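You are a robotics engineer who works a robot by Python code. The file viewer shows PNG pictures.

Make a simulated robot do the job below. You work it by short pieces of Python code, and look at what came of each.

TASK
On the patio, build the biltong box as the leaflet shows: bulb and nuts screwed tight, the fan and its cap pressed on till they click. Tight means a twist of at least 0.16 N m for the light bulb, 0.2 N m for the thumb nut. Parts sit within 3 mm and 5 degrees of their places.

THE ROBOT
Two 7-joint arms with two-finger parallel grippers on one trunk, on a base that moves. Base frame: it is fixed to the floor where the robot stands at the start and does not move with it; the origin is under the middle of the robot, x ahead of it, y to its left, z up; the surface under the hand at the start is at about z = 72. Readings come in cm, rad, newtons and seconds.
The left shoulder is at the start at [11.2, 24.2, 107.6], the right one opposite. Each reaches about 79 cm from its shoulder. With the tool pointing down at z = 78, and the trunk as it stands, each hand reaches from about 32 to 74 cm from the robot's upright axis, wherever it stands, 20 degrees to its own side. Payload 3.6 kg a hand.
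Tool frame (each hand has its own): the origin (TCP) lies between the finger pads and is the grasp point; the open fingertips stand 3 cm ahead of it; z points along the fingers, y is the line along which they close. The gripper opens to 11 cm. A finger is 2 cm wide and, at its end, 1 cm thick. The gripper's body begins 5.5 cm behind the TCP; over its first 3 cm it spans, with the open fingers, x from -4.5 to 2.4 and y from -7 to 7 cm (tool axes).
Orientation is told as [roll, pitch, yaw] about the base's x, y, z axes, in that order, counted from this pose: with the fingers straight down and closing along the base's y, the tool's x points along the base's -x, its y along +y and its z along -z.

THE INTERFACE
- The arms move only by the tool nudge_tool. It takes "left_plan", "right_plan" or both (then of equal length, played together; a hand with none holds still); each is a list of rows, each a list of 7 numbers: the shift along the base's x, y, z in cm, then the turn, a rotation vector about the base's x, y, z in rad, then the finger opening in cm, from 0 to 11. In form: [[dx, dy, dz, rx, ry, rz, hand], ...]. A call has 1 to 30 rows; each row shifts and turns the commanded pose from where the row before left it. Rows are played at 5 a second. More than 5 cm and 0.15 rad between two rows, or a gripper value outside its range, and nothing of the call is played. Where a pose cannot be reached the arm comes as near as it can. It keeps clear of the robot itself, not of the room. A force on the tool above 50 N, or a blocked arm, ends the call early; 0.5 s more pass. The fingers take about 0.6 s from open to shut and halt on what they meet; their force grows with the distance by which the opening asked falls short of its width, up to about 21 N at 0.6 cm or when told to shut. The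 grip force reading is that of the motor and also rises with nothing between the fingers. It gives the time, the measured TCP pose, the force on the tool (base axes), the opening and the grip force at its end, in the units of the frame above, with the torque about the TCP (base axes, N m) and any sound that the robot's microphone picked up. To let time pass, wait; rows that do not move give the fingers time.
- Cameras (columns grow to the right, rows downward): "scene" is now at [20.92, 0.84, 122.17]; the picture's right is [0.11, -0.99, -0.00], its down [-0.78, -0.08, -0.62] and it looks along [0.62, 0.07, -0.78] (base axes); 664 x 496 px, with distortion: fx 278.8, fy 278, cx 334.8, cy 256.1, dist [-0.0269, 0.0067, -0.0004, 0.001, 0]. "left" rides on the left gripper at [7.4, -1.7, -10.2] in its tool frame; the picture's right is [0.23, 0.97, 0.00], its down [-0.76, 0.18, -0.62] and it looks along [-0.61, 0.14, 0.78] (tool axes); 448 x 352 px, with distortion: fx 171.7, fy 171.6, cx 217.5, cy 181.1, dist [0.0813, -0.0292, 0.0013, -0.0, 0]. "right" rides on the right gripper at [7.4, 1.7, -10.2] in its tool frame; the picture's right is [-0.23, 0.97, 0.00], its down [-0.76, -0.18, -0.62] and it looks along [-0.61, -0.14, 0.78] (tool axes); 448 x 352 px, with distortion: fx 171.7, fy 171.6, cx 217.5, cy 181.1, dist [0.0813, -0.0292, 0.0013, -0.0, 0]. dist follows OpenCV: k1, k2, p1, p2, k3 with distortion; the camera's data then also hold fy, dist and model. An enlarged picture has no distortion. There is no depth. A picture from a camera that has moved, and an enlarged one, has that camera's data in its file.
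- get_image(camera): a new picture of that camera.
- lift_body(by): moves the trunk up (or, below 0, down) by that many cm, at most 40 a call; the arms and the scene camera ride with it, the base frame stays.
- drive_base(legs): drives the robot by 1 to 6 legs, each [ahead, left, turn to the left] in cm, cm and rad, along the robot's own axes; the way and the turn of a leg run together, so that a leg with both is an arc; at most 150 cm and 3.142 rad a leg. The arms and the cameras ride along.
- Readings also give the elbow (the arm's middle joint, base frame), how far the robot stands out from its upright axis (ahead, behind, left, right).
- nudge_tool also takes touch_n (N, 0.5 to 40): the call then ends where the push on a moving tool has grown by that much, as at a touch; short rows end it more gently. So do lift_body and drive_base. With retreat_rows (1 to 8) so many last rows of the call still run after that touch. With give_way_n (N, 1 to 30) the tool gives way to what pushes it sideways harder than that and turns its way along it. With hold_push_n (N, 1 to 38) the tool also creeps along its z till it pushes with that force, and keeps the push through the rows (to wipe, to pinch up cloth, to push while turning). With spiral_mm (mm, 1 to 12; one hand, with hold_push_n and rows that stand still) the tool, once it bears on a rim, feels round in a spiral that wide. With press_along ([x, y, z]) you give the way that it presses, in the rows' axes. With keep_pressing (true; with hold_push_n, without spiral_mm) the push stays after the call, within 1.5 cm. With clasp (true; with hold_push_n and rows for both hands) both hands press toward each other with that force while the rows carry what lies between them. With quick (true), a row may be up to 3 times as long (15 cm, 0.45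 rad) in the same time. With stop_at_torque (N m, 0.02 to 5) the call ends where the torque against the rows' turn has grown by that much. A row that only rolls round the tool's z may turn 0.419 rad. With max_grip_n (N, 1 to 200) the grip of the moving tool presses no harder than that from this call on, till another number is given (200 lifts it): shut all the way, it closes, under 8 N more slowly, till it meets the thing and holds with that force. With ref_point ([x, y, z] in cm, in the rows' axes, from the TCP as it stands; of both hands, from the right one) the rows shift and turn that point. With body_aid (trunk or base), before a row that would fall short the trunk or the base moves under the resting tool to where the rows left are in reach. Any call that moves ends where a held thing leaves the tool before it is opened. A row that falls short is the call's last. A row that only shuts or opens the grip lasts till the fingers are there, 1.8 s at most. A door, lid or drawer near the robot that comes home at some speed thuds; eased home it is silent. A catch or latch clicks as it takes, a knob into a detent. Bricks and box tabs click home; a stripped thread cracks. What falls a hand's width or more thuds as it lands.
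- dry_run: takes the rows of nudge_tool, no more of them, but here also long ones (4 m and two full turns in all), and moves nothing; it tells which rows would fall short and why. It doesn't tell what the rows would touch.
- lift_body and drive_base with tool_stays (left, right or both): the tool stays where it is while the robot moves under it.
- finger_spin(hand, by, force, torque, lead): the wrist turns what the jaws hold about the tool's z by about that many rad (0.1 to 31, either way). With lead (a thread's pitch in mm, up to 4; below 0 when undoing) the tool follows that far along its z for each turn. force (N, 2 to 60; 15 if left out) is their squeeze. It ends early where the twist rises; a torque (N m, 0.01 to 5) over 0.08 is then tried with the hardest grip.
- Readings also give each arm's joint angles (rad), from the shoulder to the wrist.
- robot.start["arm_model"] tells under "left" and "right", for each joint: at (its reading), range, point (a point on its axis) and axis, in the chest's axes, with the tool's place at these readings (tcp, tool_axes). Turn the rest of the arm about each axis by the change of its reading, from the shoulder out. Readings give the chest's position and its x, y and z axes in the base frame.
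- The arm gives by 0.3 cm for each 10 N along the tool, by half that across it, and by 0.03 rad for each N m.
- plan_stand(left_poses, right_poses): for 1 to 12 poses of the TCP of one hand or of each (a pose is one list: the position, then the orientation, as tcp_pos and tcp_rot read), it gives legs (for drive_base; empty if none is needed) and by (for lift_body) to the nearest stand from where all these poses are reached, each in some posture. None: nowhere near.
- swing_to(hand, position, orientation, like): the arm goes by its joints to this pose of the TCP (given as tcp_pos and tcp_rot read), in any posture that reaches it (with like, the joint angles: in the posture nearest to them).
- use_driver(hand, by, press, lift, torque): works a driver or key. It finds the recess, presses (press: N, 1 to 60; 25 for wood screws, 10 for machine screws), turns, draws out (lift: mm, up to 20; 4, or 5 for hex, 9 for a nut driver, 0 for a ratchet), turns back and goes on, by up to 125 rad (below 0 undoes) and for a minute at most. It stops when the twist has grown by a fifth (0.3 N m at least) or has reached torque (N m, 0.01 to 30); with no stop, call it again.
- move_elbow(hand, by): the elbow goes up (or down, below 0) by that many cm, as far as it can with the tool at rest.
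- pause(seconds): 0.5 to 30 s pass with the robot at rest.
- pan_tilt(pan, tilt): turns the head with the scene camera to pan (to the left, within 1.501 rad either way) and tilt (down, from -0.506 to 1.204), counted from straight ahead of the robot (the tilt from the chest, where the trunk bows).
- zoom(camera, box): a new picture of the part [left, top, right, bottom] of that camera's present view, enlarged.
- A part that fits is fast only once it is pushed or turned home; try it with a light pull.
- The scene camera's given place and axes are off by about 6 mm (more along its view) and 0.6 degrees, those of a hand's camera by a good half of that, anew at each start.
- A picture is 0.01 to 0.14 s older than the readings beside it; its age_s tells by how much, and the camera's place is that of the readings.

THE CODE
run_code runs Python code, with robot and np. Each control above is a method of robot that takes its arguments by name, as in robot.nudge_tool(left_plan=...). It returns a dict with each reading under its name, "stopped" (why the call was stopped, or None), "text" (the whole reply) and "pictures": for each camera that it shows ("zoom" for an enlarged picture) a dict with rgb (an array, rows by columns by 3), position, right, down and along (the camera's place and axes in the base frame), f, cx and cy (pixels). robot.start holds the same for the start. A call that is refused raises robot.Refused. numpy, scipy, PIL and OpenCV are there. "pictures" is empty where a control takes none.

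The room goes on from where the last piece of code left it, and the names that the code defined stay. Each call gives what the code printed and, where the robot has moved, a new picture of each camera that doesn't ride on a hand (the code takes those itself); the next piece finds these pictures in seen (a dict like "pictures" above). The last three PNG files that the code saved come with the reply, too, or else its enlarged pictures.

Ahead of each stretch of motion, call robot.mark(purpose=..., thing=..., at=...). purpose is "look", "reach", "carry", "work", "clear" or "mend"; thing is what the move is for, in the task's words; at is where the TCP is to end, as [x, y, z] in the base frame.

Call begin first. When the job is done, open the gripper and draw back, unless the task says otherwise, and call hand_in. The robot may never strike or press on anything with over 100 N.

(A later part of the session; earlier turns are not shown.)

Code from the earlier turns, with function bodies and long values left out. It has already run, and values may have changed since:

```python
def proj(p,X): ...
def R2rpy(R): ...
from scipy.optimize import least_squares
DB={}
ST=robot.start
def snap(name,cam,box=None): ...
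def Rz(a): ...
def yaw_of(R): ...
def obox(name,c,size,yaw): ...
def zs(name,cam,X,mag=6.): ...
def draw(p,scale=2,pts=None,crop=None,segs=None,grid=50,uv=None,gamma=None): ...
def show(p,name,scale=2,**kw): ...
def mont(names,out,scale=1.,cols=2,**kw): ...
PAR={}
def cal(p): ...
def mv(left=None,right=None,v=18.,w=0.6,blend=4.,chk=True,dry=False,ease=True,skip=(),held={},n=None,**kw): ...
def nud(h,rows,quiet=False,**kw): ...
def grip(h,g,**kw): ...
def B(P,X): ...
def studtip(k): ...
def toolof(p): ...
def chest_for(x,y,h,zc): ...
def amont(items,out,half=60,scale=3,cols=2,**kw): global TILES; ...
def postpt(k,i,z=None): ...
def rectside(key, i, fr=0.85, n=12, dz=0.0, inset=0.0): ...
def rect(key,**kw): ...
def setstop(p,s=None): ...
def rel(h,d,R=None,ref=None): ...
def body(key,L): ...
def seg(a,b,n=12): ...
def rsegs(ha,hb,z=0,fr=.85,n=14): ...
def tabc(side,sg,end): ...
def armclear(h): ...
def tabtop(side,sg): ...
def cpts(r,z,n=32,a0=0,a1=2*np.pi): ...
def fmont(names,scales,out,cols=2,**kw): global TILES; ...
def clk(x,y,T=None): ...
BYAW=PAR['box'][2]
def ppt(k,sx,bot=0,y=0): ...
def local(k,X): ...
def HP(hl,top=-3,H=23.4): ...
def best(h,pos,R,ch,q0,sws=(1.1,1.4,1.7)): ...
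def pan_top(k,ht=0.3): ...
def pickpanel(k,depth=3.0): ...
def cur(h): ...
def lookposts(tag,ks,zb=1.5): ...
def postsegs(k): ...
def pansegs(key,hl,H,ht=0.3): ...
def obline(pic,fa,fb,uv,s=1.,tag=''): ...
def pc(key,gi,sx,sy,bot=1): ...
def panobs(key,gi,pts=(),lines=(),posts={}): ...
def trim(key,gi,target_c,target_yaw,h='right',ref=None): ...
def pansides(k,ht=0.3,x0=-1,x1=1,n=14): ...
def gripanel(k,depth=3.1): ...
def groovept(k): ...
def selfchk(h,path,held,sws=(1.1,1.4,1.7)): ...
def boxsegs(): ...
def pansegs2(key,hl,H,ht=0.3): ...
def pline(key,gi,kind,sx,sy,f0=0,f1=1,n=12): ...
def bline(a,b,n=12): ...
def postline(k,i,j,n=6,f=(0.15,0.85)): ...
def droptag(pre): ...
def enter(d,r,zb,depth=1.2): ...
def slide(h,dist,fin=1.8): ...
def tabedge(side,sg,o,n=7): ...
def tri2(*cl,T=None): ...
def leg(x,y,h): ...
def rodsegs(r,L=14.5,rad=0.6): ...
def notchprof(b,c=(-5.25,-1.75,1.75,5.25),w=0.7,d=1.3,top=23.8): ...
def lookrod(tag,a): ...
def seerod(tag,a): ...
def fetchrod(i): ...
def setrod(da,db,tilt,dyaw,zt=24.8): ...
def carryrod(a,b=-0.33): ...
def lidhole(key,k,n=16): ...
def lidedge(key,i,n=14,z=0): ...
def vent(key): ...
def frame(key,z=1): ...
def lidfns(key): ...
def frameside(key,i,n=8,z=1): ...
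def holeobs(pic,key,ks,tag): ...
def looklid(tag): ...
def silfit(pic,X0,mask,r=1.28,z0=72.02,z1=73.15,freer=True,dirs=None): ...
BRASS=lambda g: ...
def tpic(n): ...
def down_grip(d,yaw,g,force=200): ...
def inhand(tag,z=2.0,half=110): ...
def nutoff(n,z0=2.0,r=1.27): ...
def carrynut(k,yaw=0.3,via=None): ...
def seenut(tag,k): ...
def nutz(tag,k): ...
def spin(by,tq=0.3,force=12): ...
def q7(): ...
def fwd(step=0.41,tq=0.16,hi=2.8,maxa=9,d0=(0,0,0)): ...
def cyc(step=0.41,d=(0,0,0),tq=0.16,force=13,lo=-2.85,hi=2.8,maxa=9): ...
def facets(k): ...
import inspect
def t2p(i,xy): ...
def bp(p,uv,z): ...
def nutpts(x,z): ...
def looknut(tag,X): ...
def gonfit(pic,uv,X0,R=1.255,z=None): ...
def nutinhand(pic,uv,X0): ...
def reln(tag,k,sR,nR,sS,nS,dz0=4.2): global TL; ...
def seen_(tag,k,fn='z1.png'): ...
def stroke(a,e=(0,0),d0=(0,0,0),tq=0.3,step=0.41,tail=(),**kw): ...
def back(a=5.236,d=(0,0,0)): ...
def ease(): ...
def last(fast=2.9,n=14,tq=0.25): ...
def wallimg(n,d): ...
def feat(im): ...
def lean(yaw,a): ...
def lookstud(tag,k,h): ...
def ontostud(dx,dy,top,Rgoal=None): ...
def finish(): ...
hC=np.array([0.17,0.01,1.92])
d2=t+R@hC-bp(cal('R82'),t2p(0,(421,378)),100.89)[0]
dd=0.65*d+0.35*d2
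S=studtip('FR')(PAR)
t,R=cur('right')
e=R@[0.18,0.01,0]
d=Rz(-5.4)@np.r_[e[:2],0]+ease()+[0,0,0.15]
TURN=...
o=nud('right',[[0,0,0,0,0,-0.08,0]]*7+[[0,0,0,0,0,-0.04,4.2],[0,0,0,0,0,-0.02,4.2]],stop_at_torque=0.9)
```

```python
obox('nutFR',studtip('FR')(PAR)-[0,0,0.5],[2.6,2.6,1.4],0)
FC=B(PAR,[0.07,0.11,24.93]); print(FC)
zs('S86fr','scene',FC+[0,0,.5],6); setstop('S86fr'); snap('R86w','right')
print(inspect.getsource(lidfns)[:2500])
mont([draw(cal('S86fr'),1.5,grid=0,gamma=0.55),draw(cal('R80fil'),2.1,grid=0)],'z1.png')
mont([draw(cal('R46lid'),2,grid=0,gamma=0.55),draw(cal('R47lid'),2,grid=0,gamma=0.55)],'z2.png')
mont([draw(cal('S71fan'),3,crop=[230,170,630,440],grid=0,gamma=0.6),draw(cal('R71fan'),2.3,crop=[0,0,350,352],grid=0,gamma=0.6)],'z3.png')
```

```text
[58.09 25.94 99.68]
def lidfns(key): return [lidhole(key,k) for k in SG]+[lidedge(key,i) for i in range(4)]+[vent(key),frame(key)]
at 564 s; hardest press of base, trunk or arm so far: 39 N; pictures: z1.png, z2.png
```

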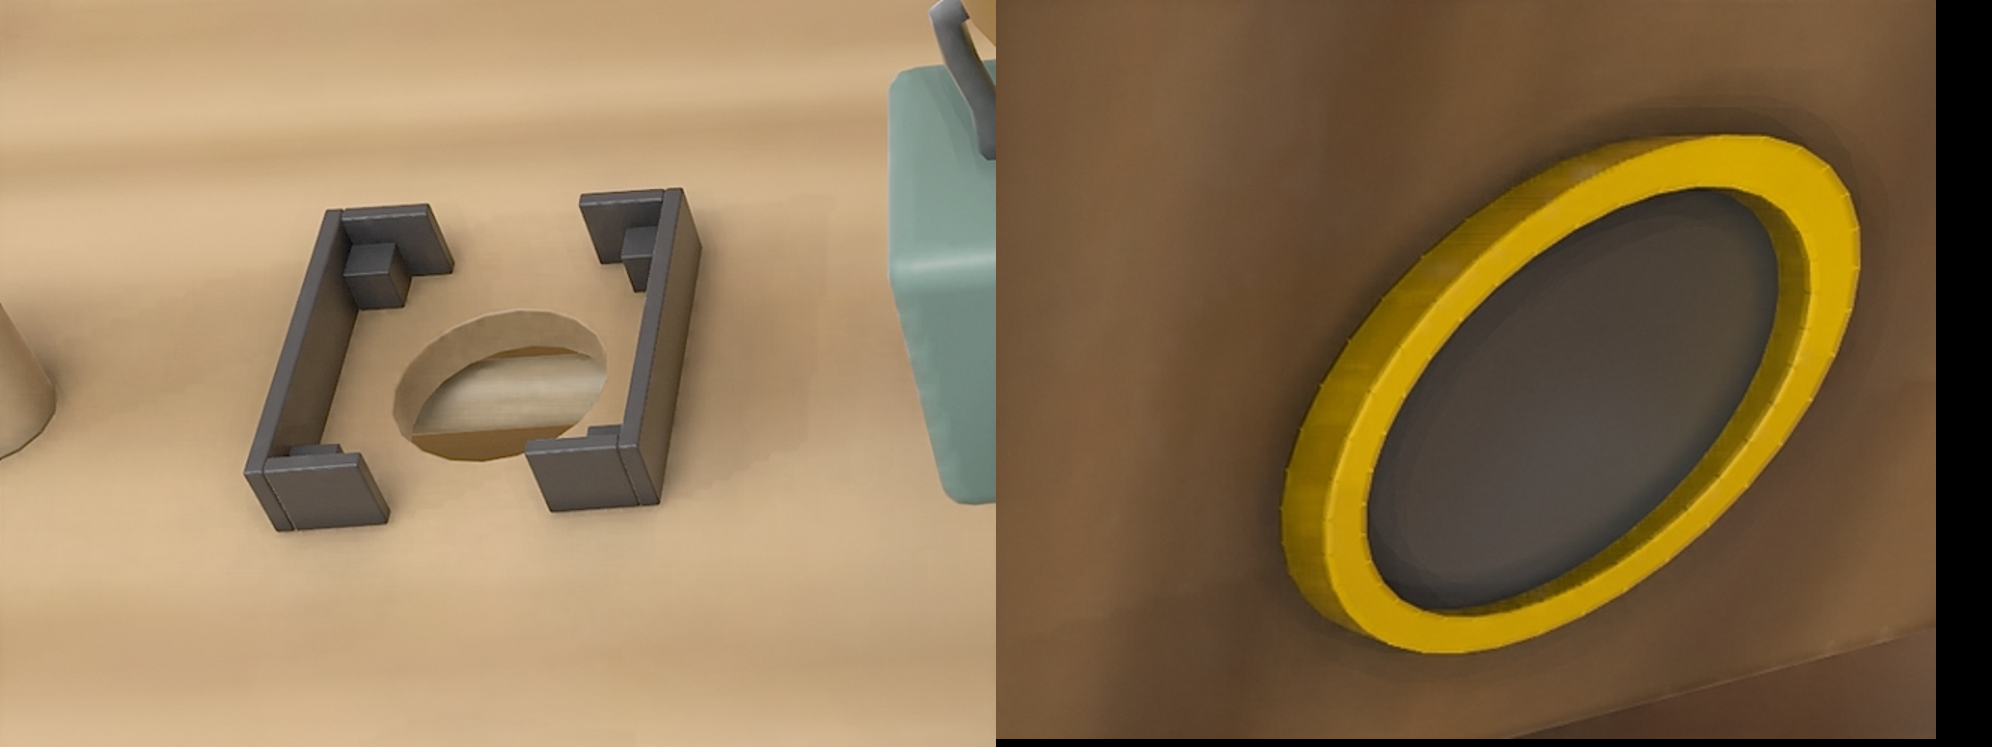

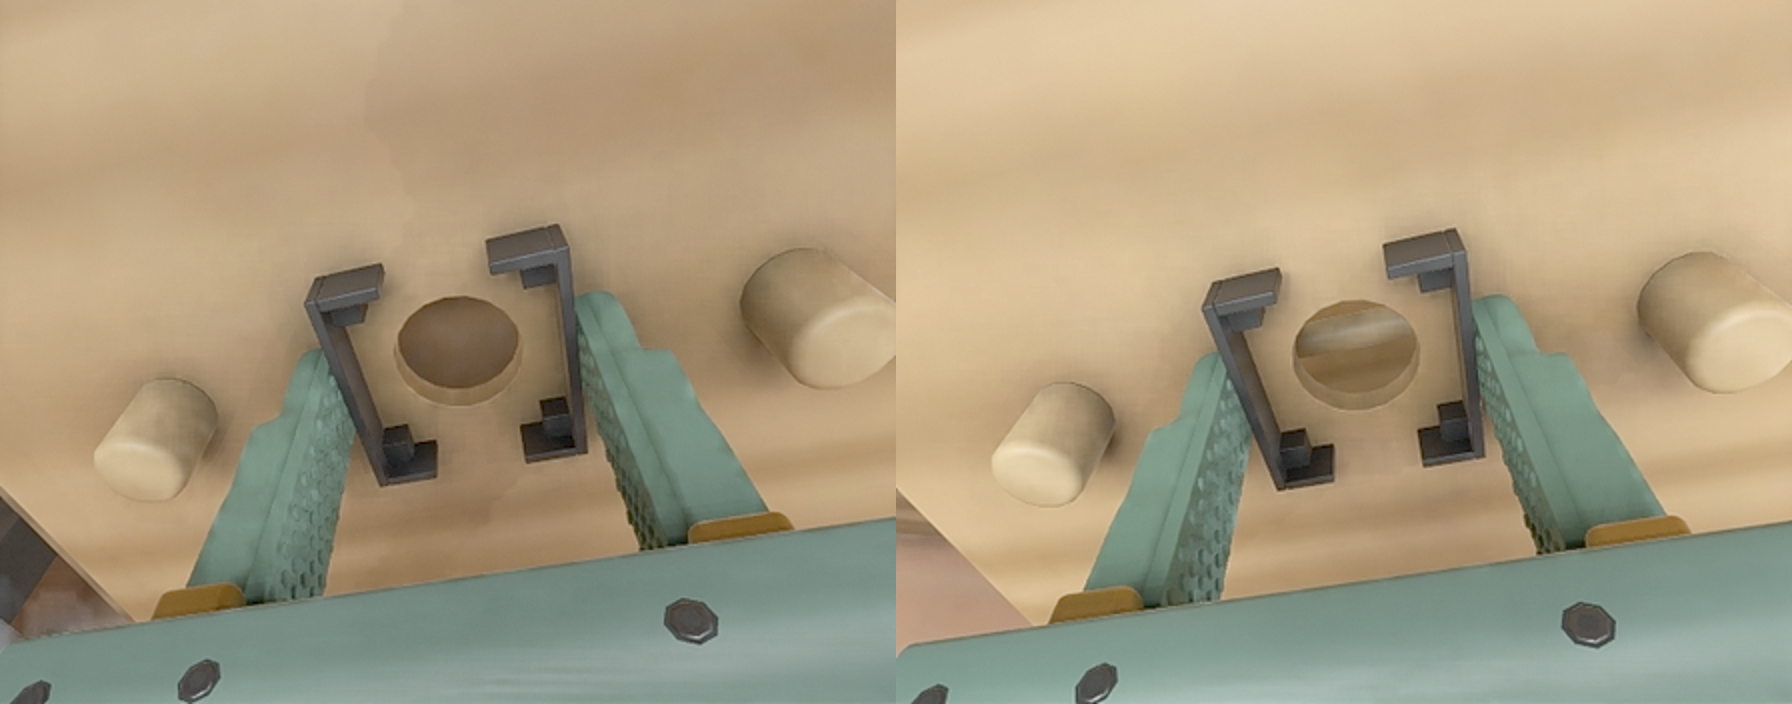

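```python
p=cal('S86fr'); ZL=99.68
def FP(x,a,b,z): return np.r_[x[0],x[1],ZL]+Rz(x[2])@[a,b,z]
# x: cx,cy,yaw,ha,hb,H,gap,th,pad,padh
def fpts(x):
    ha,hb,H,g,th,pd,ph=x[3:]
    return [((-ha,hb,H),(245,472)),((-ha,hb,0),(279,531)),((-ha,g,0),(388,522)),((-ha,g,H),(357,467)),((-ha+th,g,H),(360,453)),((-ha,-g,H),(527,455)),((-ha+th,-g,H),(527,441)),((-ha,-g,0),(551,512)),((-ha,-hb,0),(660,502)),((-ha,-hb,H),(638,447)),
      ((ha,-hb,H),(683,188)),((ha,-hb,0),(703,246)),((ha,-g,H),(581,194)),((ha-th,-g,H),(580,205)),((ha,g,H),(430,204)),((ha-th,g,H),(427,215)),((ha-th,g,0),(452,273)),((ha,hb,H),(327,210)),
      ((ha-th-pd,hb-th-pd,ph),(388,273)),((ha-th-pd,hb-th-pd,0),(404,305)),((ha-th,hb-th-pd,ph),(393,243)),((ha-th-pd,-(hb-th-pd),ph),(621,257))]
f=lambda x:np.concatenate([proj(p,FP(x,*a))[0]-((np.array(u)+.5)/1.5-.5) for a,u in fpts(x)])
s=least_squares(f,[58.09,25.94,0.088,2.87,2.87,1.4,1.2,.25,.7,.7]); print(np.round(s.x,3).tolist(),np.sqrt((s.fun**2).mean())); FRM=s.x
# filter
pf=cal('R80fil'); T2=lambda L:(np.array(L,float)-[996,0]+.5)/2.1-.5
out=T2([(1722,135),(1800,146),(1852,200),(1858,285),(1826,375),(1750,478),(1660,565),(1560,627),(1450,653),(1365,632),(1327,560),(1327,495),(1360,398),(1440,292),(1540,207),(1640,153)])
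inn=T2([(1700,187),(1775,205),(1810,290),(1780,385),(1700,490),(1580,585),(1465,617),(1385,580),(1368,510),(1410,380),(1500,270),(1600,208)])
bot=T2([(1283,510),(1297,440),(1345,345),(1430,248),(1530,180),(1290,580)])
print(bp(pf,out,72.6).mean(0))
def cfit(p,uv,z):
    P=bp(p,uv,z)[:,:2]; s=least_squares(lambda y:np.linalg.norm(P-y[:2],axis=1)-y[2],[*P.mean(0),2]); return s.x,np.abs(s.fun).max()
for z in(72.5,72.6,72.7): print(z,cfit(pf,out,z),cfit(pf,inn,z))
c=cfit(pf,out,72.6)[0]
for z in(71.9,72.0,72.1): print(z,np.linalg.norm(bp(pf,bot,z)[:,:2]-c[:2],axis=1))
mont([draw(cal('S71fan'),3,crop=[230,170,630,440],grid=0,gamma=0.6),draw(cal('R71fan'),2.3,crop=[0,0,350,352],grid=0,gamma=0.6)],'z1.png')
```

```text
[58.152, 25.869, 0.09, 2.848, 2.849, 1.324, 1.219, 0.262, 0.713, 0.777] 0.653687302227537
[ 80.02 -42.29  72.6 ]
72.5 (array([ 80.01, -42.5 ,   2.43]), np.float64(0.04062717962218931)) (array([ 80.01, -42.47,   2.03]), np.float64(0.0698389884641264))
72.6 (array([ 79.94, -42.44,   2.42]), np.float64(0.04040072261386518)) (array([ 79.94, -42.42,   2.01]), np.float64(0.0694497040442914))
72.7 (array([ 79.87, -42.39,   2.41]), np.float64(0.0401742656071602)) (array([ 79.86, -42.36,   2.  ]), np.float64(0.069060419612605))
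71.9 [2.4  2.41 2.43 2.43 2.39 2.44]
72.0 [2.46 2.49 2.51 2.5  2.43 2.48]
72.1 [2.52 2.56 2.58 2.56 2.48 2.52]
at 564 s; hardest press of base, trunk or arm so far: 39 N; pictures: none, as the robot has not moved
```

```python
mont([draw(cal('S71fan'),4,crop=[230,170,430,370],grid=0,gamma=0.6),draw(cal('R71fan'),2.6,crop=[10,30,350,330],grid=0,gamma=0.6)],'z1.png')
t,R=cur('right'); F_=[79.92,-42.42]
wr=[([t[0],t[1],108],1.85,4.2),([62,-5,106],2.7,5.5),([78,-36,90],4.1,6.6),([*F_,84],4.25,6.6),([*F_,81],4.25,6.6)]
p_=mv(right=wr,v=22,w=0.68,blend=5,dry=True)
```

```text
right 23 rows; ik err 0.000 margin [0.39 1.03 1.35 0.11 0.31 0.31 0.22] {'fingers': (0.5, 'nutFR', 0), 'body': (5.3, 'wall', 21), 'cam': (5.0, 'wall', 21), 'wrist': (5.1, 'wall', 21), 'forearm': (6.1, 'wall', 21), 'upper': (17.3, 'nutFR', 0)}
every row is in reach
at 564 s; hardest press of base, trunk or arm so far: 39 N; pictures: scene, z1.png
```

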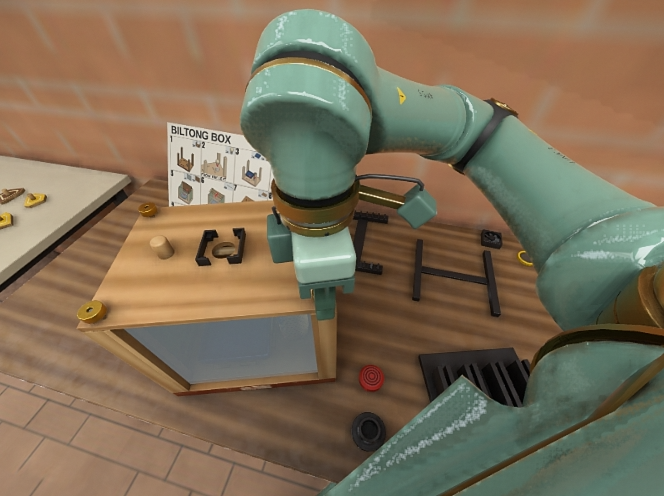

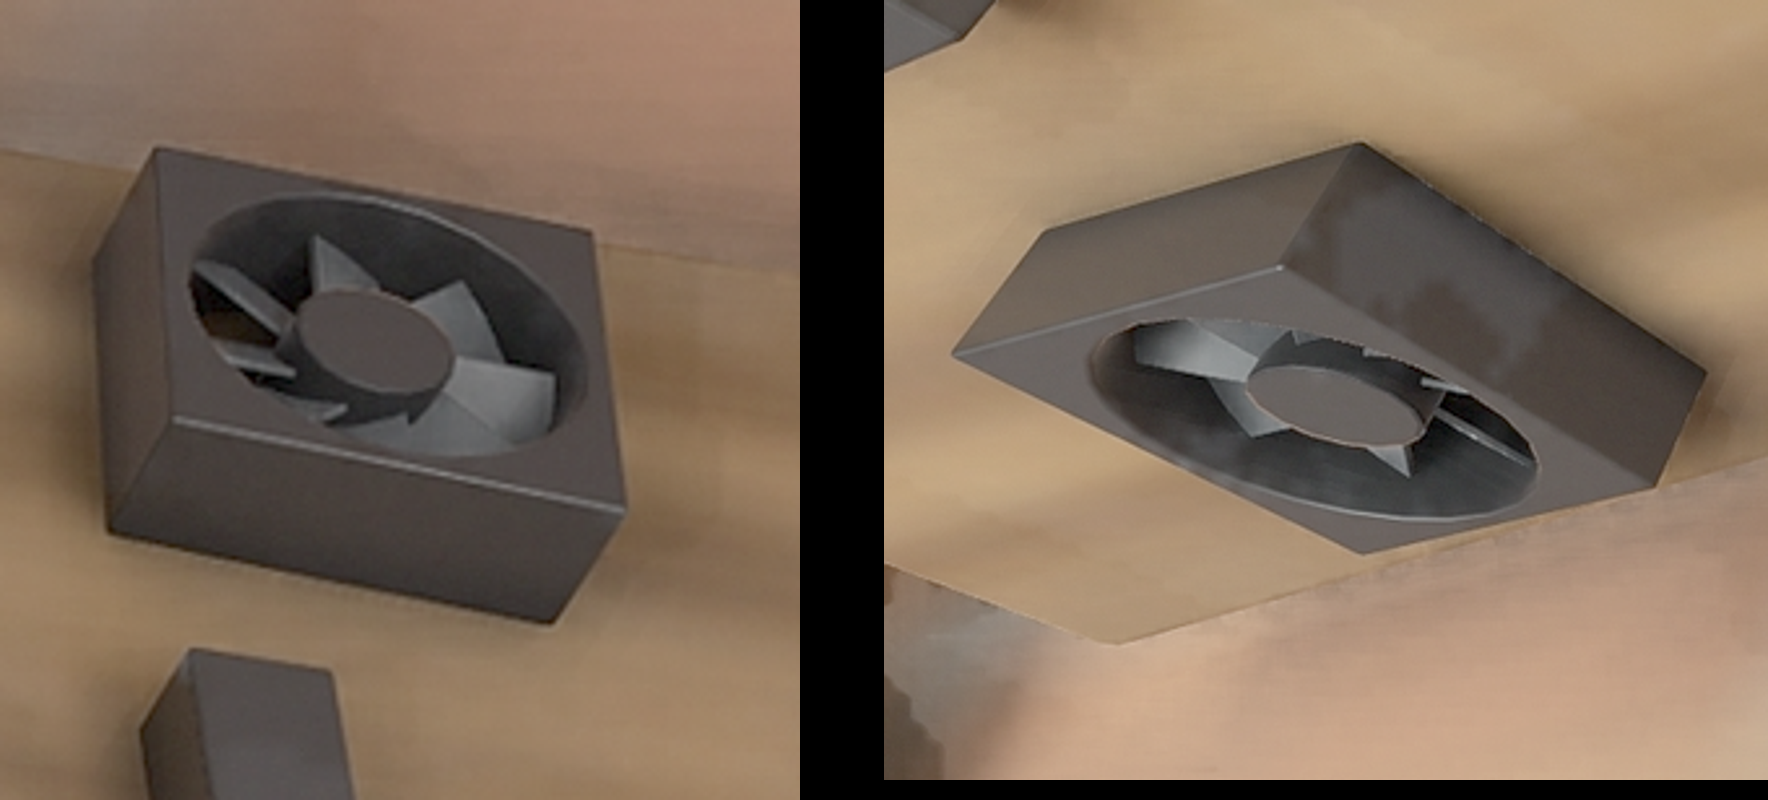

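```python
robot.mark(purpose='reach',thing='filter',at=[*F_,75.2])
o=mv(right=wr,v=22,w=0.68,blend=5,chk=False)
zs('R87','right',[*F_,72.6],4); setstop('R87'); snap('R87w','right'); setstop('R87w'); zs('R87fan','right',[87.7,-35.2,73],4); setstop('R87fan'); zs('S87','scene',[*F_,74],6); setstop('S87')
mont([draw(cal('R87'),2,grid=0,segs=[cpts(2.42,72.7)+[*F_,0]]),draw(DB['R87w'],2,grid=0)],'z1.png')
mont([draw(cal('R87fan'),2,grid=0,gamma=.6),draw(cal('S87'),1.35,grid=0)],'z2.png')
```

```text
t 569.6 stopped: None {}
  right [80.03, -42.3, 80.99] [-0.001, -0.003, -2.035] F [0.3, 0.2, 0.2] T [-0.02, -0.01, 0.02] gap 6.6 0.0 elb [54.43, -35.28, 111.7] q [ 1.49  1.62 -1.87  0.96 -1.57  1.31 -1.63]
  TEXT: right joints allow a turn about the tool's z of: [4.538, -1.222] | hardest press of base, trunk or arm so far: 39 N | stops so far: 1
   true right [ 79.95 -42.33  80.92] [-0.001, -0.003, -2.034]
at 570 s; hardest press of base, trunk or arm so far: 39 N; pictures: scene, z1.png, z2.png
```

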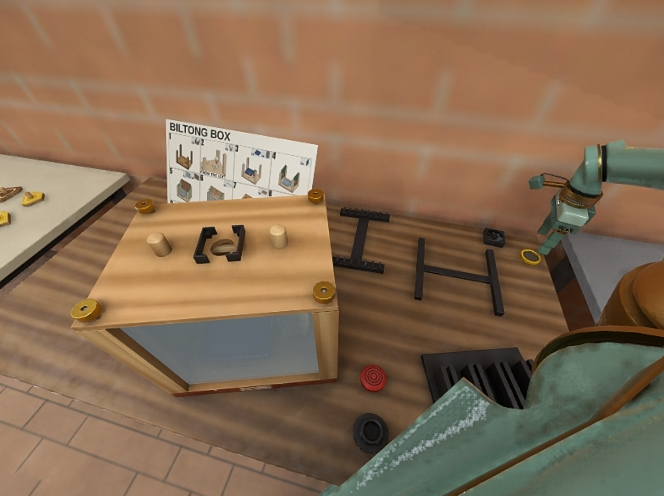

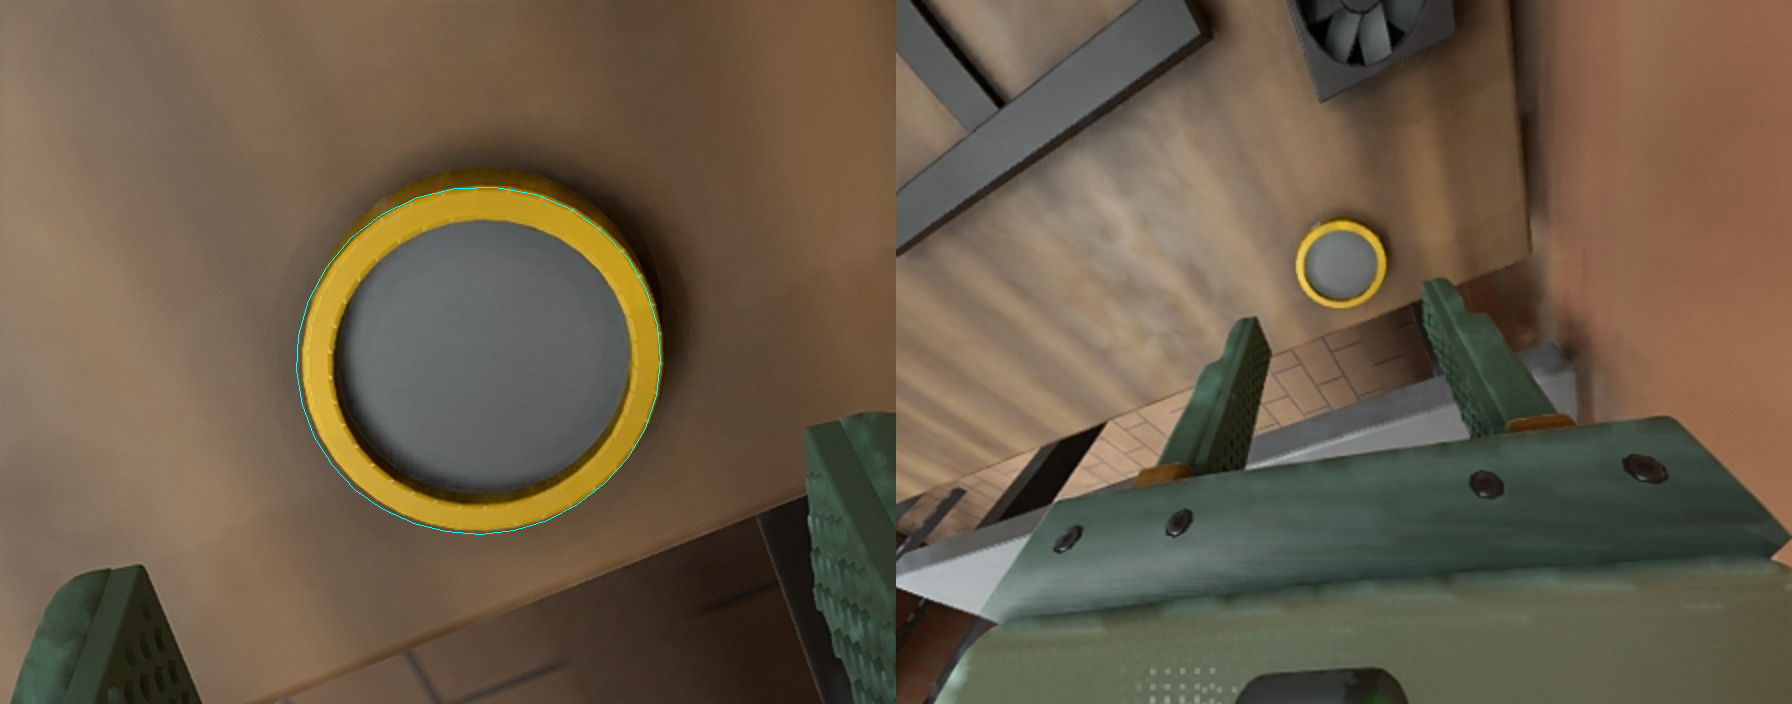

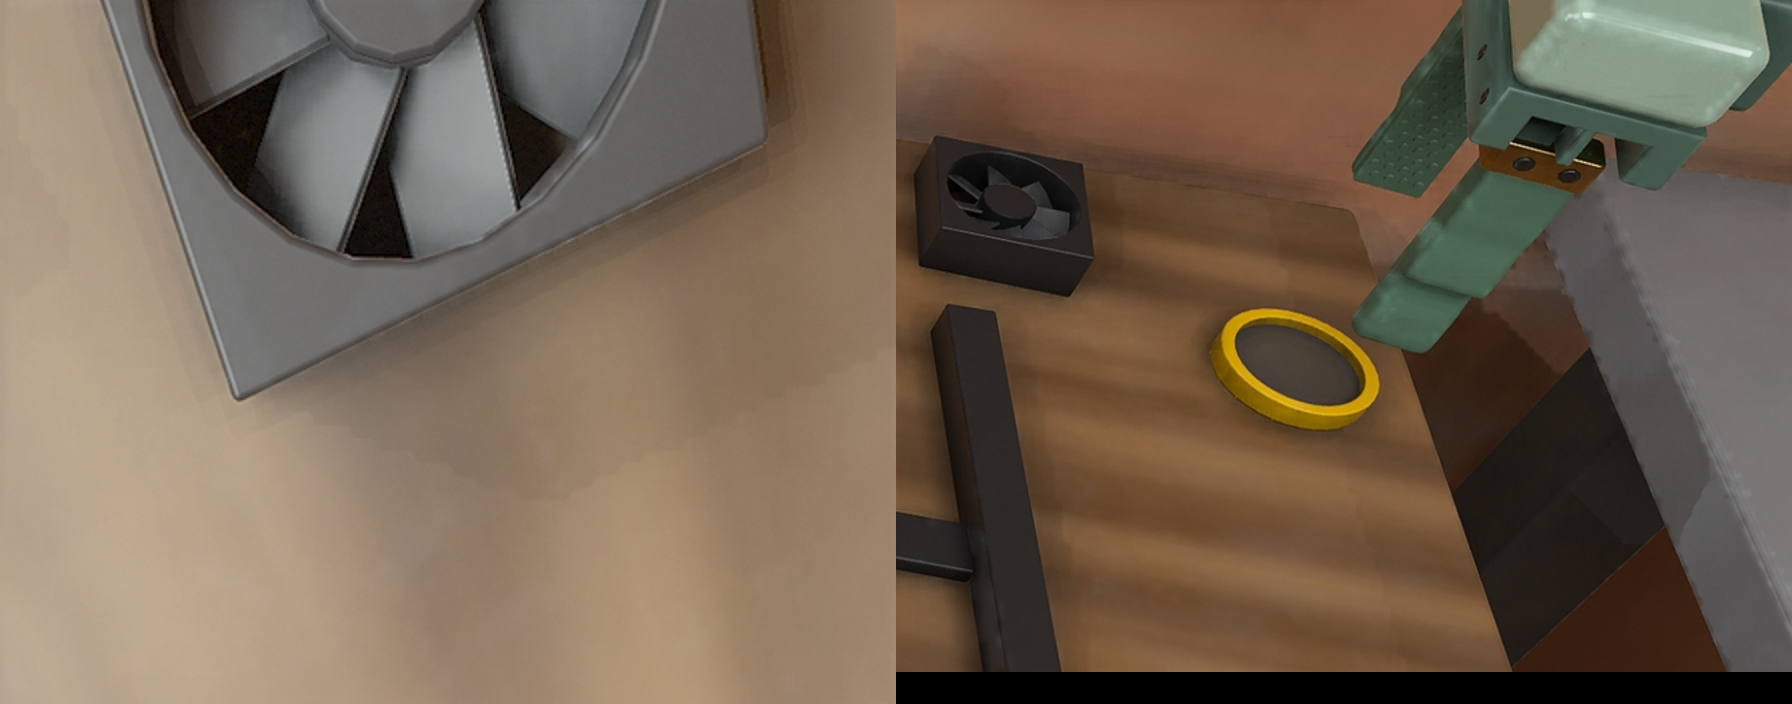

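```python
pf=cal('R87'); uv=(np.array([(301,360),(661,350),(480,187),(478,533),(352,236),(607,236),(350,482),(608,482)])+.5)/2-.5
c,e=cfit(pf,uv,72.7); t,R=toolof('R87'); print(c,e,t,cur('right')[0])
d=np.r_[c[:2]-t[:2],75.17-t[2]]; print(d); yw=yaw_of(R)
o=mv(right=[(rel('right',[d[0],d[1],d[2]*0.45]),yw,6.4),(rel('right',d),yw,6.2)],v=8,chk=False)
print(toolof(dict(robot.get_image(camera='right')['pictures']['right'],cam='right'))[0])
o=grip('right',0,max_grip_n=12)
zs('R88','right',[*c[:2],72.6],2.6); setstop('R88'); show(cal('R88'),'z1.png',2.4,grid=0)
```

```text
[ 79.94 -42.43   2.41] 0.03361602061915292 [ 79.87 -42.36  80.86] [ 79.95 -42.33  80.92]
[ 0.07 -0.07 -5.69]
t 571.5 stopped: None {}
  right [79.97, -42.38, 75.28] [0.001, -0.003, -2.034] F [0.9, 0.6, -0.1] T [0.04, 0.01, -0.01] gap 6.21 0.0 elb [57.04, -33.02, 109.19] q [ 1.3   1.47 -1.97  0.79 -1.22  1.13 -1.71]
  TEXT: right joints allow a turn about the tool's z of: [4.712, -1.222] | hardest press of base, trunk or arm so far: 39 N | stops so far: 1
   true right [ 79.92 -42.4   75.28] [0.0, -0.003, -2.034]
[ 79.86 -42.42  75.27]
t 572.7 stopped: None {}
  right [79.99, -42.36, 75.28] [0.001, -0.005, -2.034] F [-0.9, -0.4, 1.3] T [0.0, 0.0, 0.0] gap 4.66 11.7 elb [57.27, -33.0, 109.2] q [ 1.3   1.47 -1.97  0.78 -1.22  1.13 -1.71]
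  TEXT: right joints allow a turn about the tool's z of: [4.712, -1.222] | hardest press of base, trunk or arm so far: 39 N | stops so far: 1
at 573 s; hardest press of base, trunk or arm so far: 39 N; pictures: scene, z1.png
```

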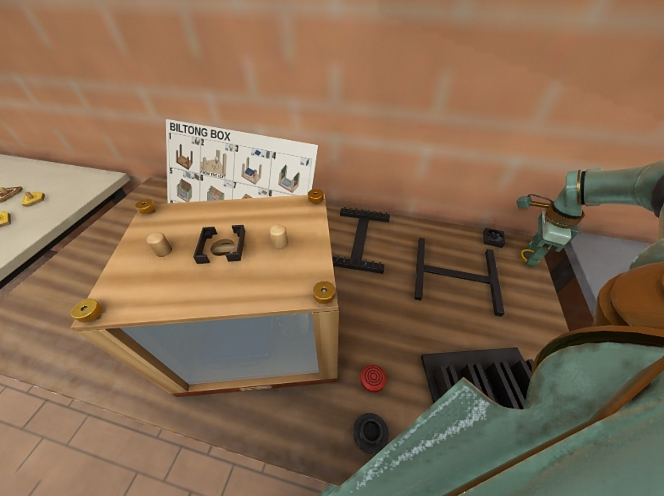

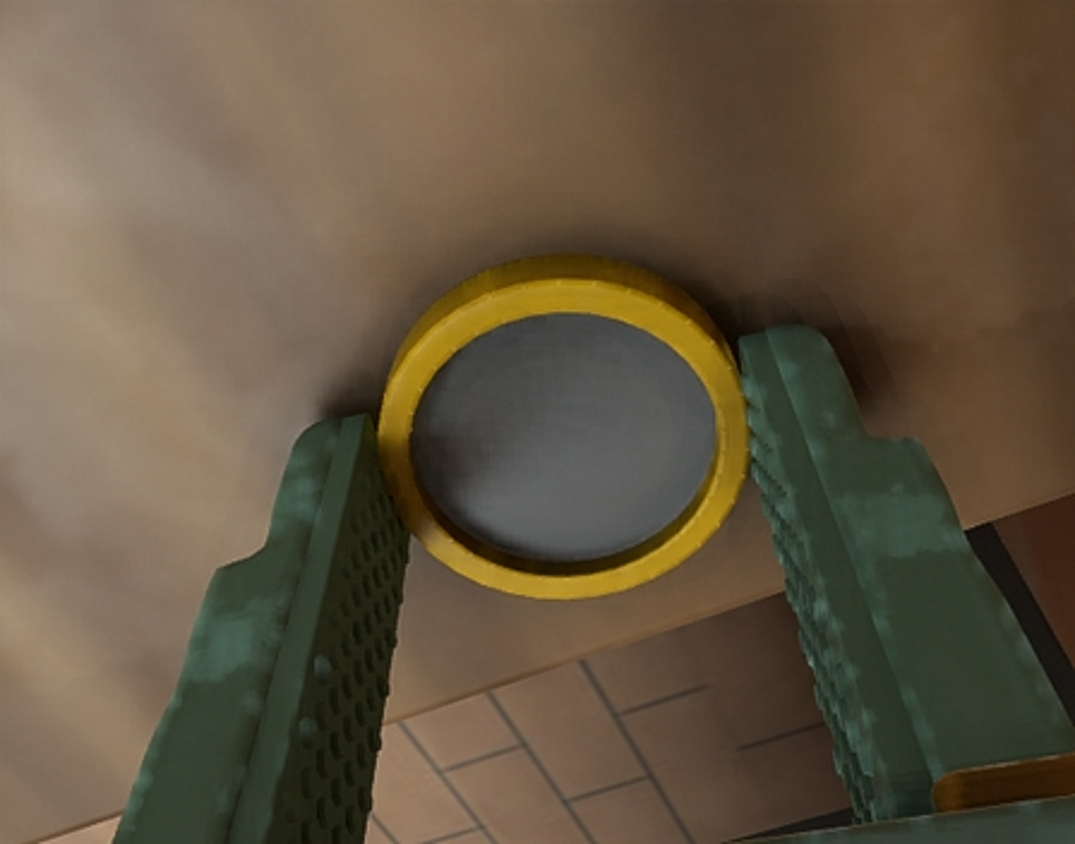

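```python
def ringfit(pic,uv,r,z0):
    p=cal(pic); P=bp(p,uv,z0); s=least_squares(lambda y:np.linalg.norm(bp(p,uv,y[2])[:,:2]-y[:2],axis=1)-r,[*P.mean(0)[:2],z0]); return s.x,np.abs(s.fun).max()
uv=(np.array([(378,445),(390,385),(440,322),(500,290),(570,278),(650,294),(715,340),(745,400),(748,460),(722,528),(650,582),(565,600),(480,585),(420,543)])+.5)/2.4-.5
c,e=ringfit('R88',uv,2.40,72.7); t,R=toolof('R88'); hF=R.T@(c-t); print(c,e,hF); c2,_=cfit(cal('R88'),uv,72.7); print(c2,R.T@(np.r_[c2[:2],72.7]-t))
YA=BYAW-np.pi/2; FC=np.array([58.12,25.90,99.68])
HF=np.vstack([cpts(2.4,2.5,10),cpts(2.4,3.3,10)])
t,R=cur('right'); T_=FC+[0,0,6.0]
wr=[([t[0],t[1],82],None,None),([70,-5,109],-1.75,None),([T_[0]+1,T_[1]-7,111],YA,None),([T_[0],T_[1],109],YA,None),(T_,YA,None)]
p_=mv(right=wr,held={'right':HF},v=22,w=0.68,blend=5,dry=True)
```

```text
[ 79.91 -42.35  72.82] 0.036510730186287255 [0.06 0.01 2.46]
[ 79.86 -42.42   2.42] [-0.01 -0.    2.58]
right 24 rows; ik err 2.196 margin [0.   0.64 0.   0.14 1.6  1.38 1.12] {'fingers': (1.6, 'frame', 23), 'body': (5.3, 'wall', 0), 'cam': (5.0, 'wall', 0), 'wrist': (1.2, 'wall', 1), 'forearm': (3.5, 'wall', 1), 'upper': (19.9, 'nutFR', 23), 'held': (1.3, 'frame', 23)}
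every row is in reach
at 573 s; hardest press of base, trunk or arm so far: 39 N; pictures: scene
```

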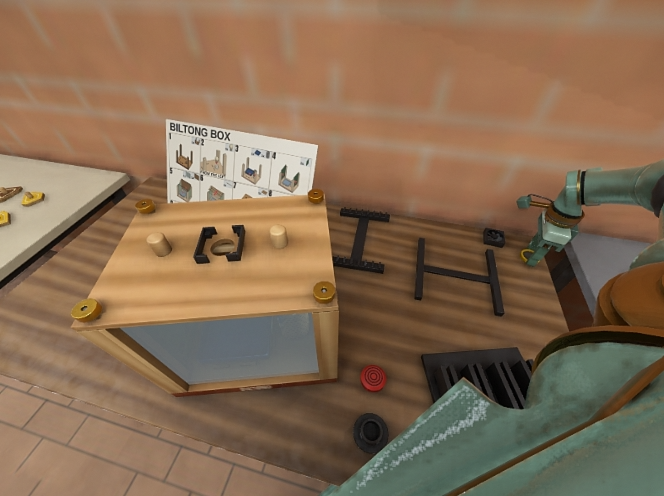

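```python
hF=np.array([0.02,0.0,2.54])
robot.mark(purpose='carry',thing='filter',at=[float(FC[0]),float(FC[1]),102.95])
o=mv(right=wr,held={'right':HF},v=22,w=0.68,blend=5,chk=False)
def frsegs(x):
    ha,hb,H,g,th,pd,ph=x[3:]; sg=[]
    for s_ in(1,-1):
        sg.append(np.array([FP(x,a,s_*b,H) for a,b in[(ha,g),(ha,hb),(-ha,hb),(-ha,g),(-ha+th,g),(-ha+th,hb-th),(ha-th,hb-th),(ha-th,g),(ha,g)]]))
    return sg
def lookframe(tag,segs_=lambda t,R:[],dz=1.5,magR=2.6):
    zs('R'+tag,'right',FC+[0,0,dz],magR); zs('S'+tag,'scene',FC+[0,0,dz+0.5],6); setstop('R'+tag); setstop('S'+tag)
    t,R=toolof('R'+tag); sg=frsegs(FRM)+segs_(t,R)
    mont([draw(cal('R'+tag),2.1,grid=0,gamma=.65,segs=sg),draw(cal('S'+tag),1.5,grid=0,gamma=.65,segs=sg)],'z1.png'); print('tool',t,R2rpy(R))
lookframe('89',lambda t,R:[t+(cpts(2.4,0)+hF)@R.T])
```

```text
t 578.0 stopped: None {}
  right [58.05, 25.98, 105.53] [-0.003, 0.0, -1.482] F [-0.4, 0.2, -1.0] T [-0.01, 0.02, 0.01] gap 4.66 12.3 elb [66.07, -0.76, 116.2] q [ 1.85  0.38 -1.31  1.72 -2.32  2.34 -0.57]
  TEXT: right joints allow a turn about the tool's z of: [3.84, -2.618] | hardest press of base, trunk or arm so far: 39 N | stops so far: 1
   true right [ 58.05  25.97 105.5 ] [-0.003, -0.0, -1.481]
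tool [ 58.04  25.95 105.46] [-0.   -0.   -1.48]
at 578 s; hardest press of base, trunk or arm so far: 39 N; pictures: scene, z1.png
```

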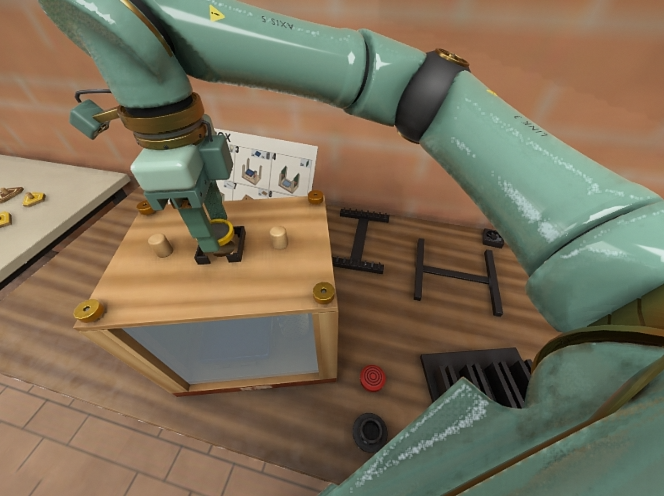

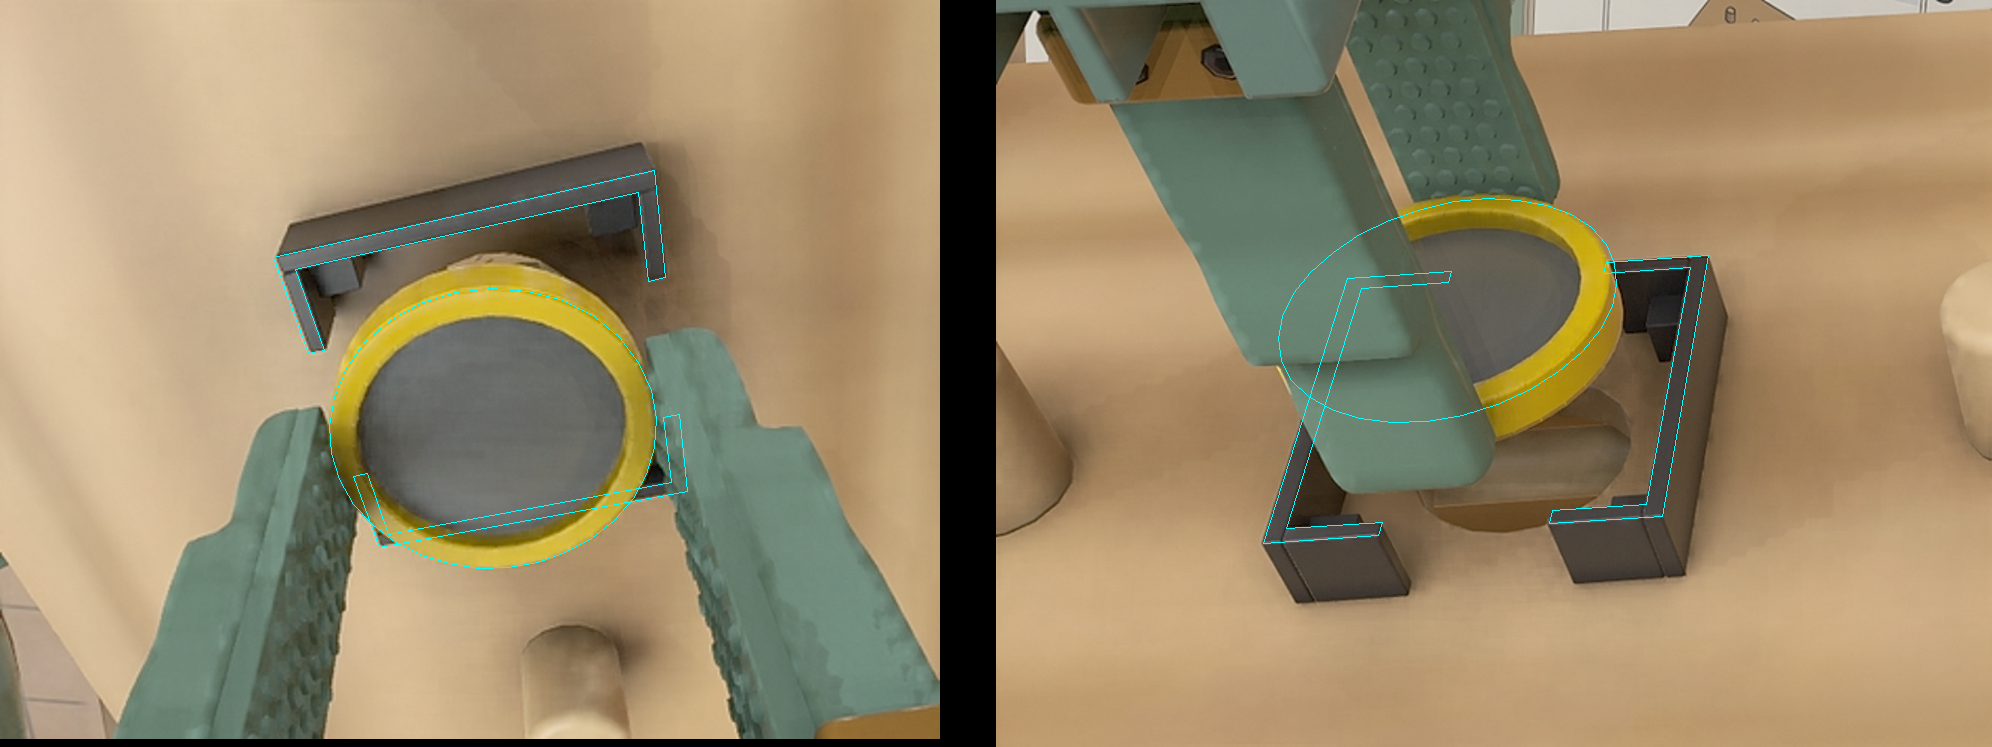

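```python
t,R=toolof('R89'); d=FRM[:2]-(t+R@hF)[:2]; print(d)
rows=[[d[0],d[1],-0.3,0,0,0,0],[0,0,-0.45,0,0,0,0],[0,0,-0.4,0,0,0,0],[0,0,-0.4,0,0,0,0],[0,0,-0.4,0,0,0,0]]+[[0,0,-0.2,0,0,0,0]]*5
o=nud('right',rows,touch_n=2.5)
lookframe('90',lambda t,R:[t+(cpts(2.4,0)+hF)@R.T],dz=0.7)
```

```text
[ 0.12 -0.1 ]
t 580.5 stopped: stopped in row 10 (right hand): the force on the tool changed by as much as was asked; the commanded pose now lies on the row's line, as far along as the tool got {}
  right [58.4, 25.8, 102.87] [-0.003, 0.0, -1.482] F [-0.9, -0.2, 0.9] T [0.06, -0.05, 0.03] gap 4.66 12.6 elb [66.04, -1.32, 114.81] q [ 1.79  0.4  -1.32  1.74 -2.34  2.3  -0.55]
  TEXT: right joints allow a turn about the tool's z of: [3.84, -2.618] | hardest press of base, trunk or arm so far: 39 N | stops so far: 1 | stopped in row 10 (right hand): the force on the tool changed by as much as was asked; the commanded pose now lies on the row's line, as far along as the tool got
tool [ 58.2   25.72 102.91] [-0.    0.   -1.48]
at 581 s; hardest press of base, trunk or arm so far: 39 N; pictures: scene, z1.png
```

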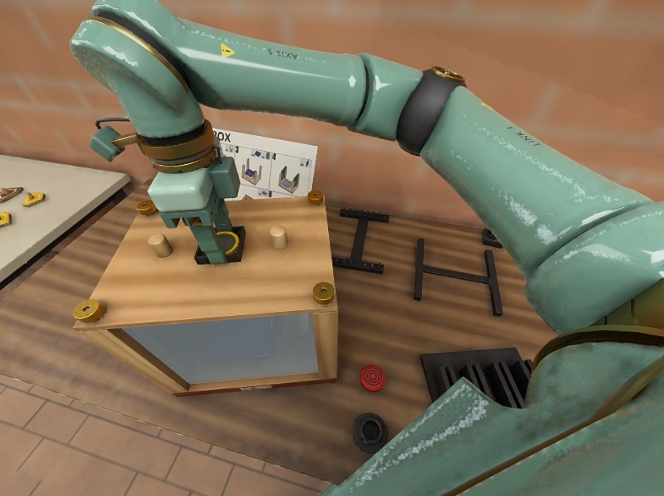

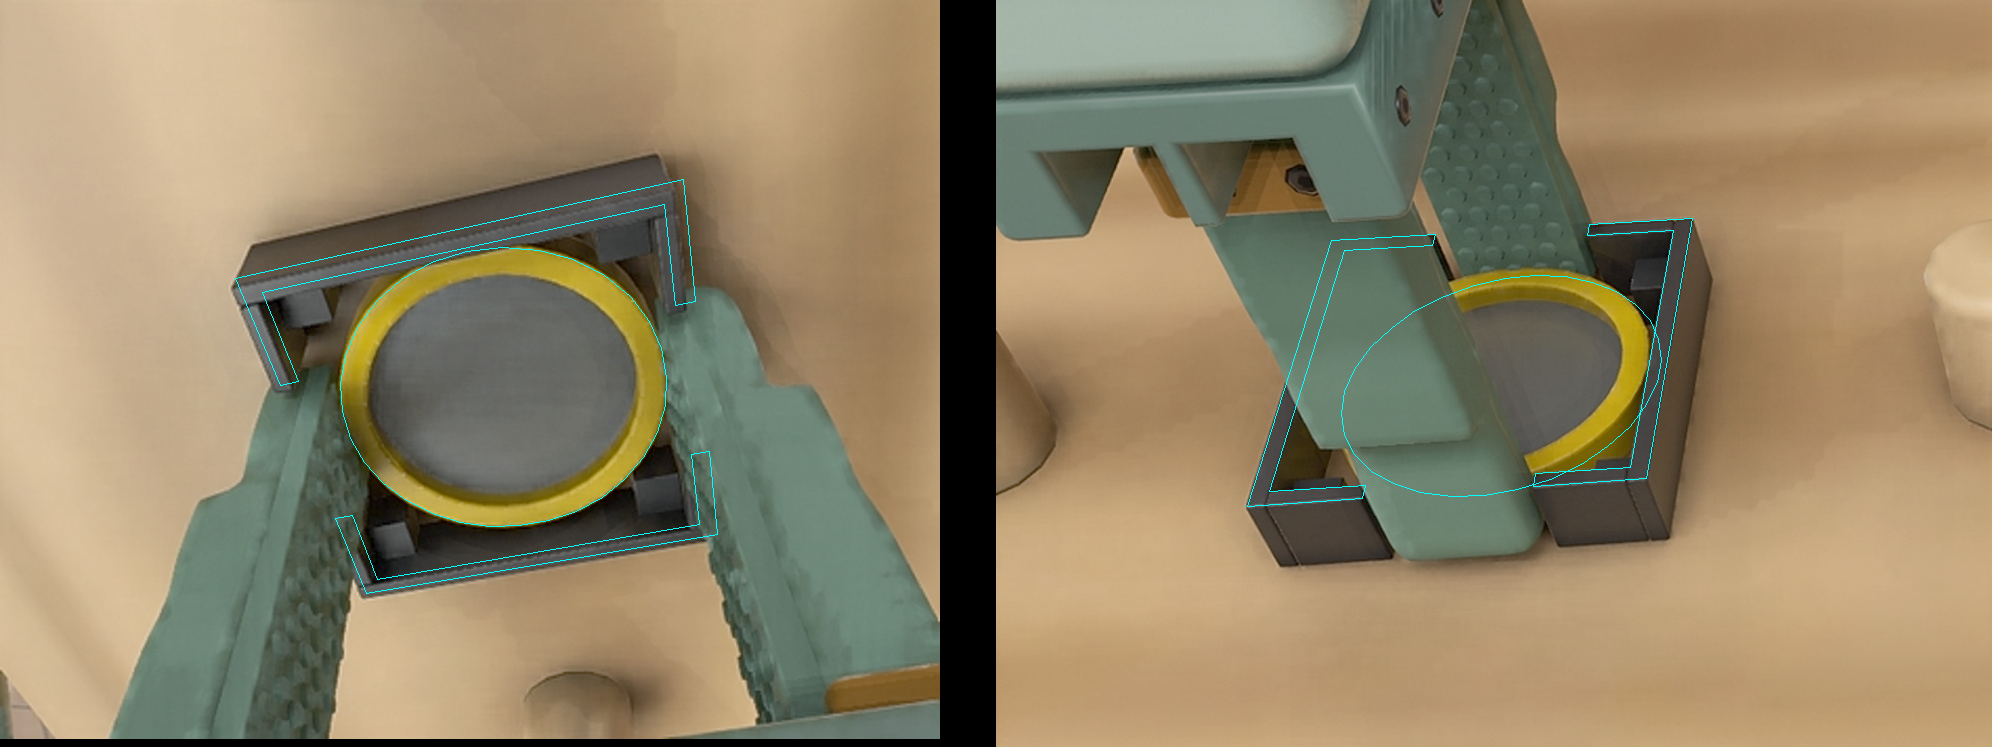

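```python
p=cal('R90'); U=lambda L,s=2.1,x0=0:(np.array(L,float)-[x0,0]+.5)/s-.5
P=bp(p,U([(232,288),(673,189),(363,598)]),101.0); print(P,np.linalg.norm(P[0]-P[1]),np.linalg.norm(P[0]-P[2]))
cF=(P[1]+P[2])/2; t,R=toolof('R90'); print('frame',cF,'filter',t+R@hF,'off',(t+R@hF-cF))
p=cal('S90'); c,e=cfit(p,U([(1450,281),(1530,268),(1600,280),(1640,312),(1648,345),(1600,412),(1530,458)],1.5,996),100.38); print(c,e,c[:2]-FRM[:2])
```

```text
[[ 54.97  28.33 101.  ]
 [ 60.61  28.86 101.  ]
 [ 55.49  22.68 101.  ]] 5.660321073693832 5.667277596862748
frame [ 58.05  25.77 101.  ] filter [ 58.2   25.75 100.37] off [ 0.15 -0.02 -0.63]
[58.59 25.91  2.22] 0.09746440624030361 [0.44 0.04]
at 581 s; hardest press of base, trunk or arm so far: 39 N; pictures: none, as the robot has not moved
```

```python
o=nud('right',[[-0.07,0.01,0.02,0,0,0,0],[-0.07,0.01,0,0,0,0,0],[0,0,0,0,0,0,0]],quiet=True)
robot.mark(purpose='clear',thing='filter',at=[58.15,25.87,109.])
o=grip('right',5.9)
lookframe('91',dz=0.7)
# fan fit
A_=lambda L:(np.array(L,float)+.5)/4-.5+[230,170]; B_=lambda L:(np.array(L,float)-[884,0]+.5)/2.6-.5+[10,30]; C__=lambda L:(np.array(L,float)+.5)/2-.5
obsF=[('S71fan',A_((156,148)),(1,1,1)),('S71fan',A_((593,231)),(1,-1,1)),('S71fan',A_((627,511)),(-1,-1,1)),('S71fan',A_((173,419)),(-1,1,1)),('S71fan',A_((107,531)),(-1,1,0)),('S71fan',A_((554,625)),(-1,-1,0)),('S71fan',A_((92,260)),(1,1,0)),
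('R71fan',B_((1281,268)),(-1,1,1)),('R71fan',B_((951,355)),(-1,-1,1)),('R71fan',B_((1365,554)),(1,-1,1)),('R71fan',B_((1657,486)),(1,1,1)),('R71fan',B_((1361,141)),(-1,1,0)),('R71fan',B_((1044,230)),(-1,-1,0)),('R71fan',B_((1707,372)),(1,1,0)),
('R87fan',C__((237,402)),(-1,-1,1)),('R87fan',C__((768,143)),(1,-1,1))]
def fanp(x,s): return np.r_[x[0],x[1],72.0]+Rz(x[2])@[s[0]*x[3],s[1]*x[4],s[2]*x[5]]
def f(x):
    r=[]
    for n,u,s in obsF:
        off={'S71fan':x[6:8],'R71fan':x[8:10],'R87fan':[0,0]}[n]; r+=list(proj(cal(n),fanp(x,s)+[off[0],off[1],0])[0]-u)
    return np.r_[r,x[6:]*2]
s=least_squares(f,[87.7,-35.2,-0.25,2.5,2.5,2,0,0,0,0]); print(np.round(s.x,3).tolist(),np.sqrt((s.fun**2).mean())); FAN=s.x[:6]
```

```text
t 582.5 stopped: None {}
  right [58.14, 25.73, 102.97] [-0.005, 0.0, -1.482] F [0.4, -0.4, -0.1] T [-0.03, 0.02, 0.02] gap 5.87 0.1 elb [66.11, -1.01, 114.64] q [ 1.79  0.39 -1.32  1.75 -2.34  2.3  -0.54]
  TEXT: right joints allow a turn about the tool's z of: [3.84, -2.618] | hardest press of base, trunk or arm so far: 39 N | stops so far: 1
tool [ 58.    25.66 102.93] [-0.    0.   -1.48]
[86.744, -34.944, -0.314, 2.457, 2.463, 1.904, 0.079, -0.03, 0.068, 0.319] 0.3562633772329606
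at 583 s; hardest press of base, trunk or arm so far: 39 N; pictures: scene, z1.png
```

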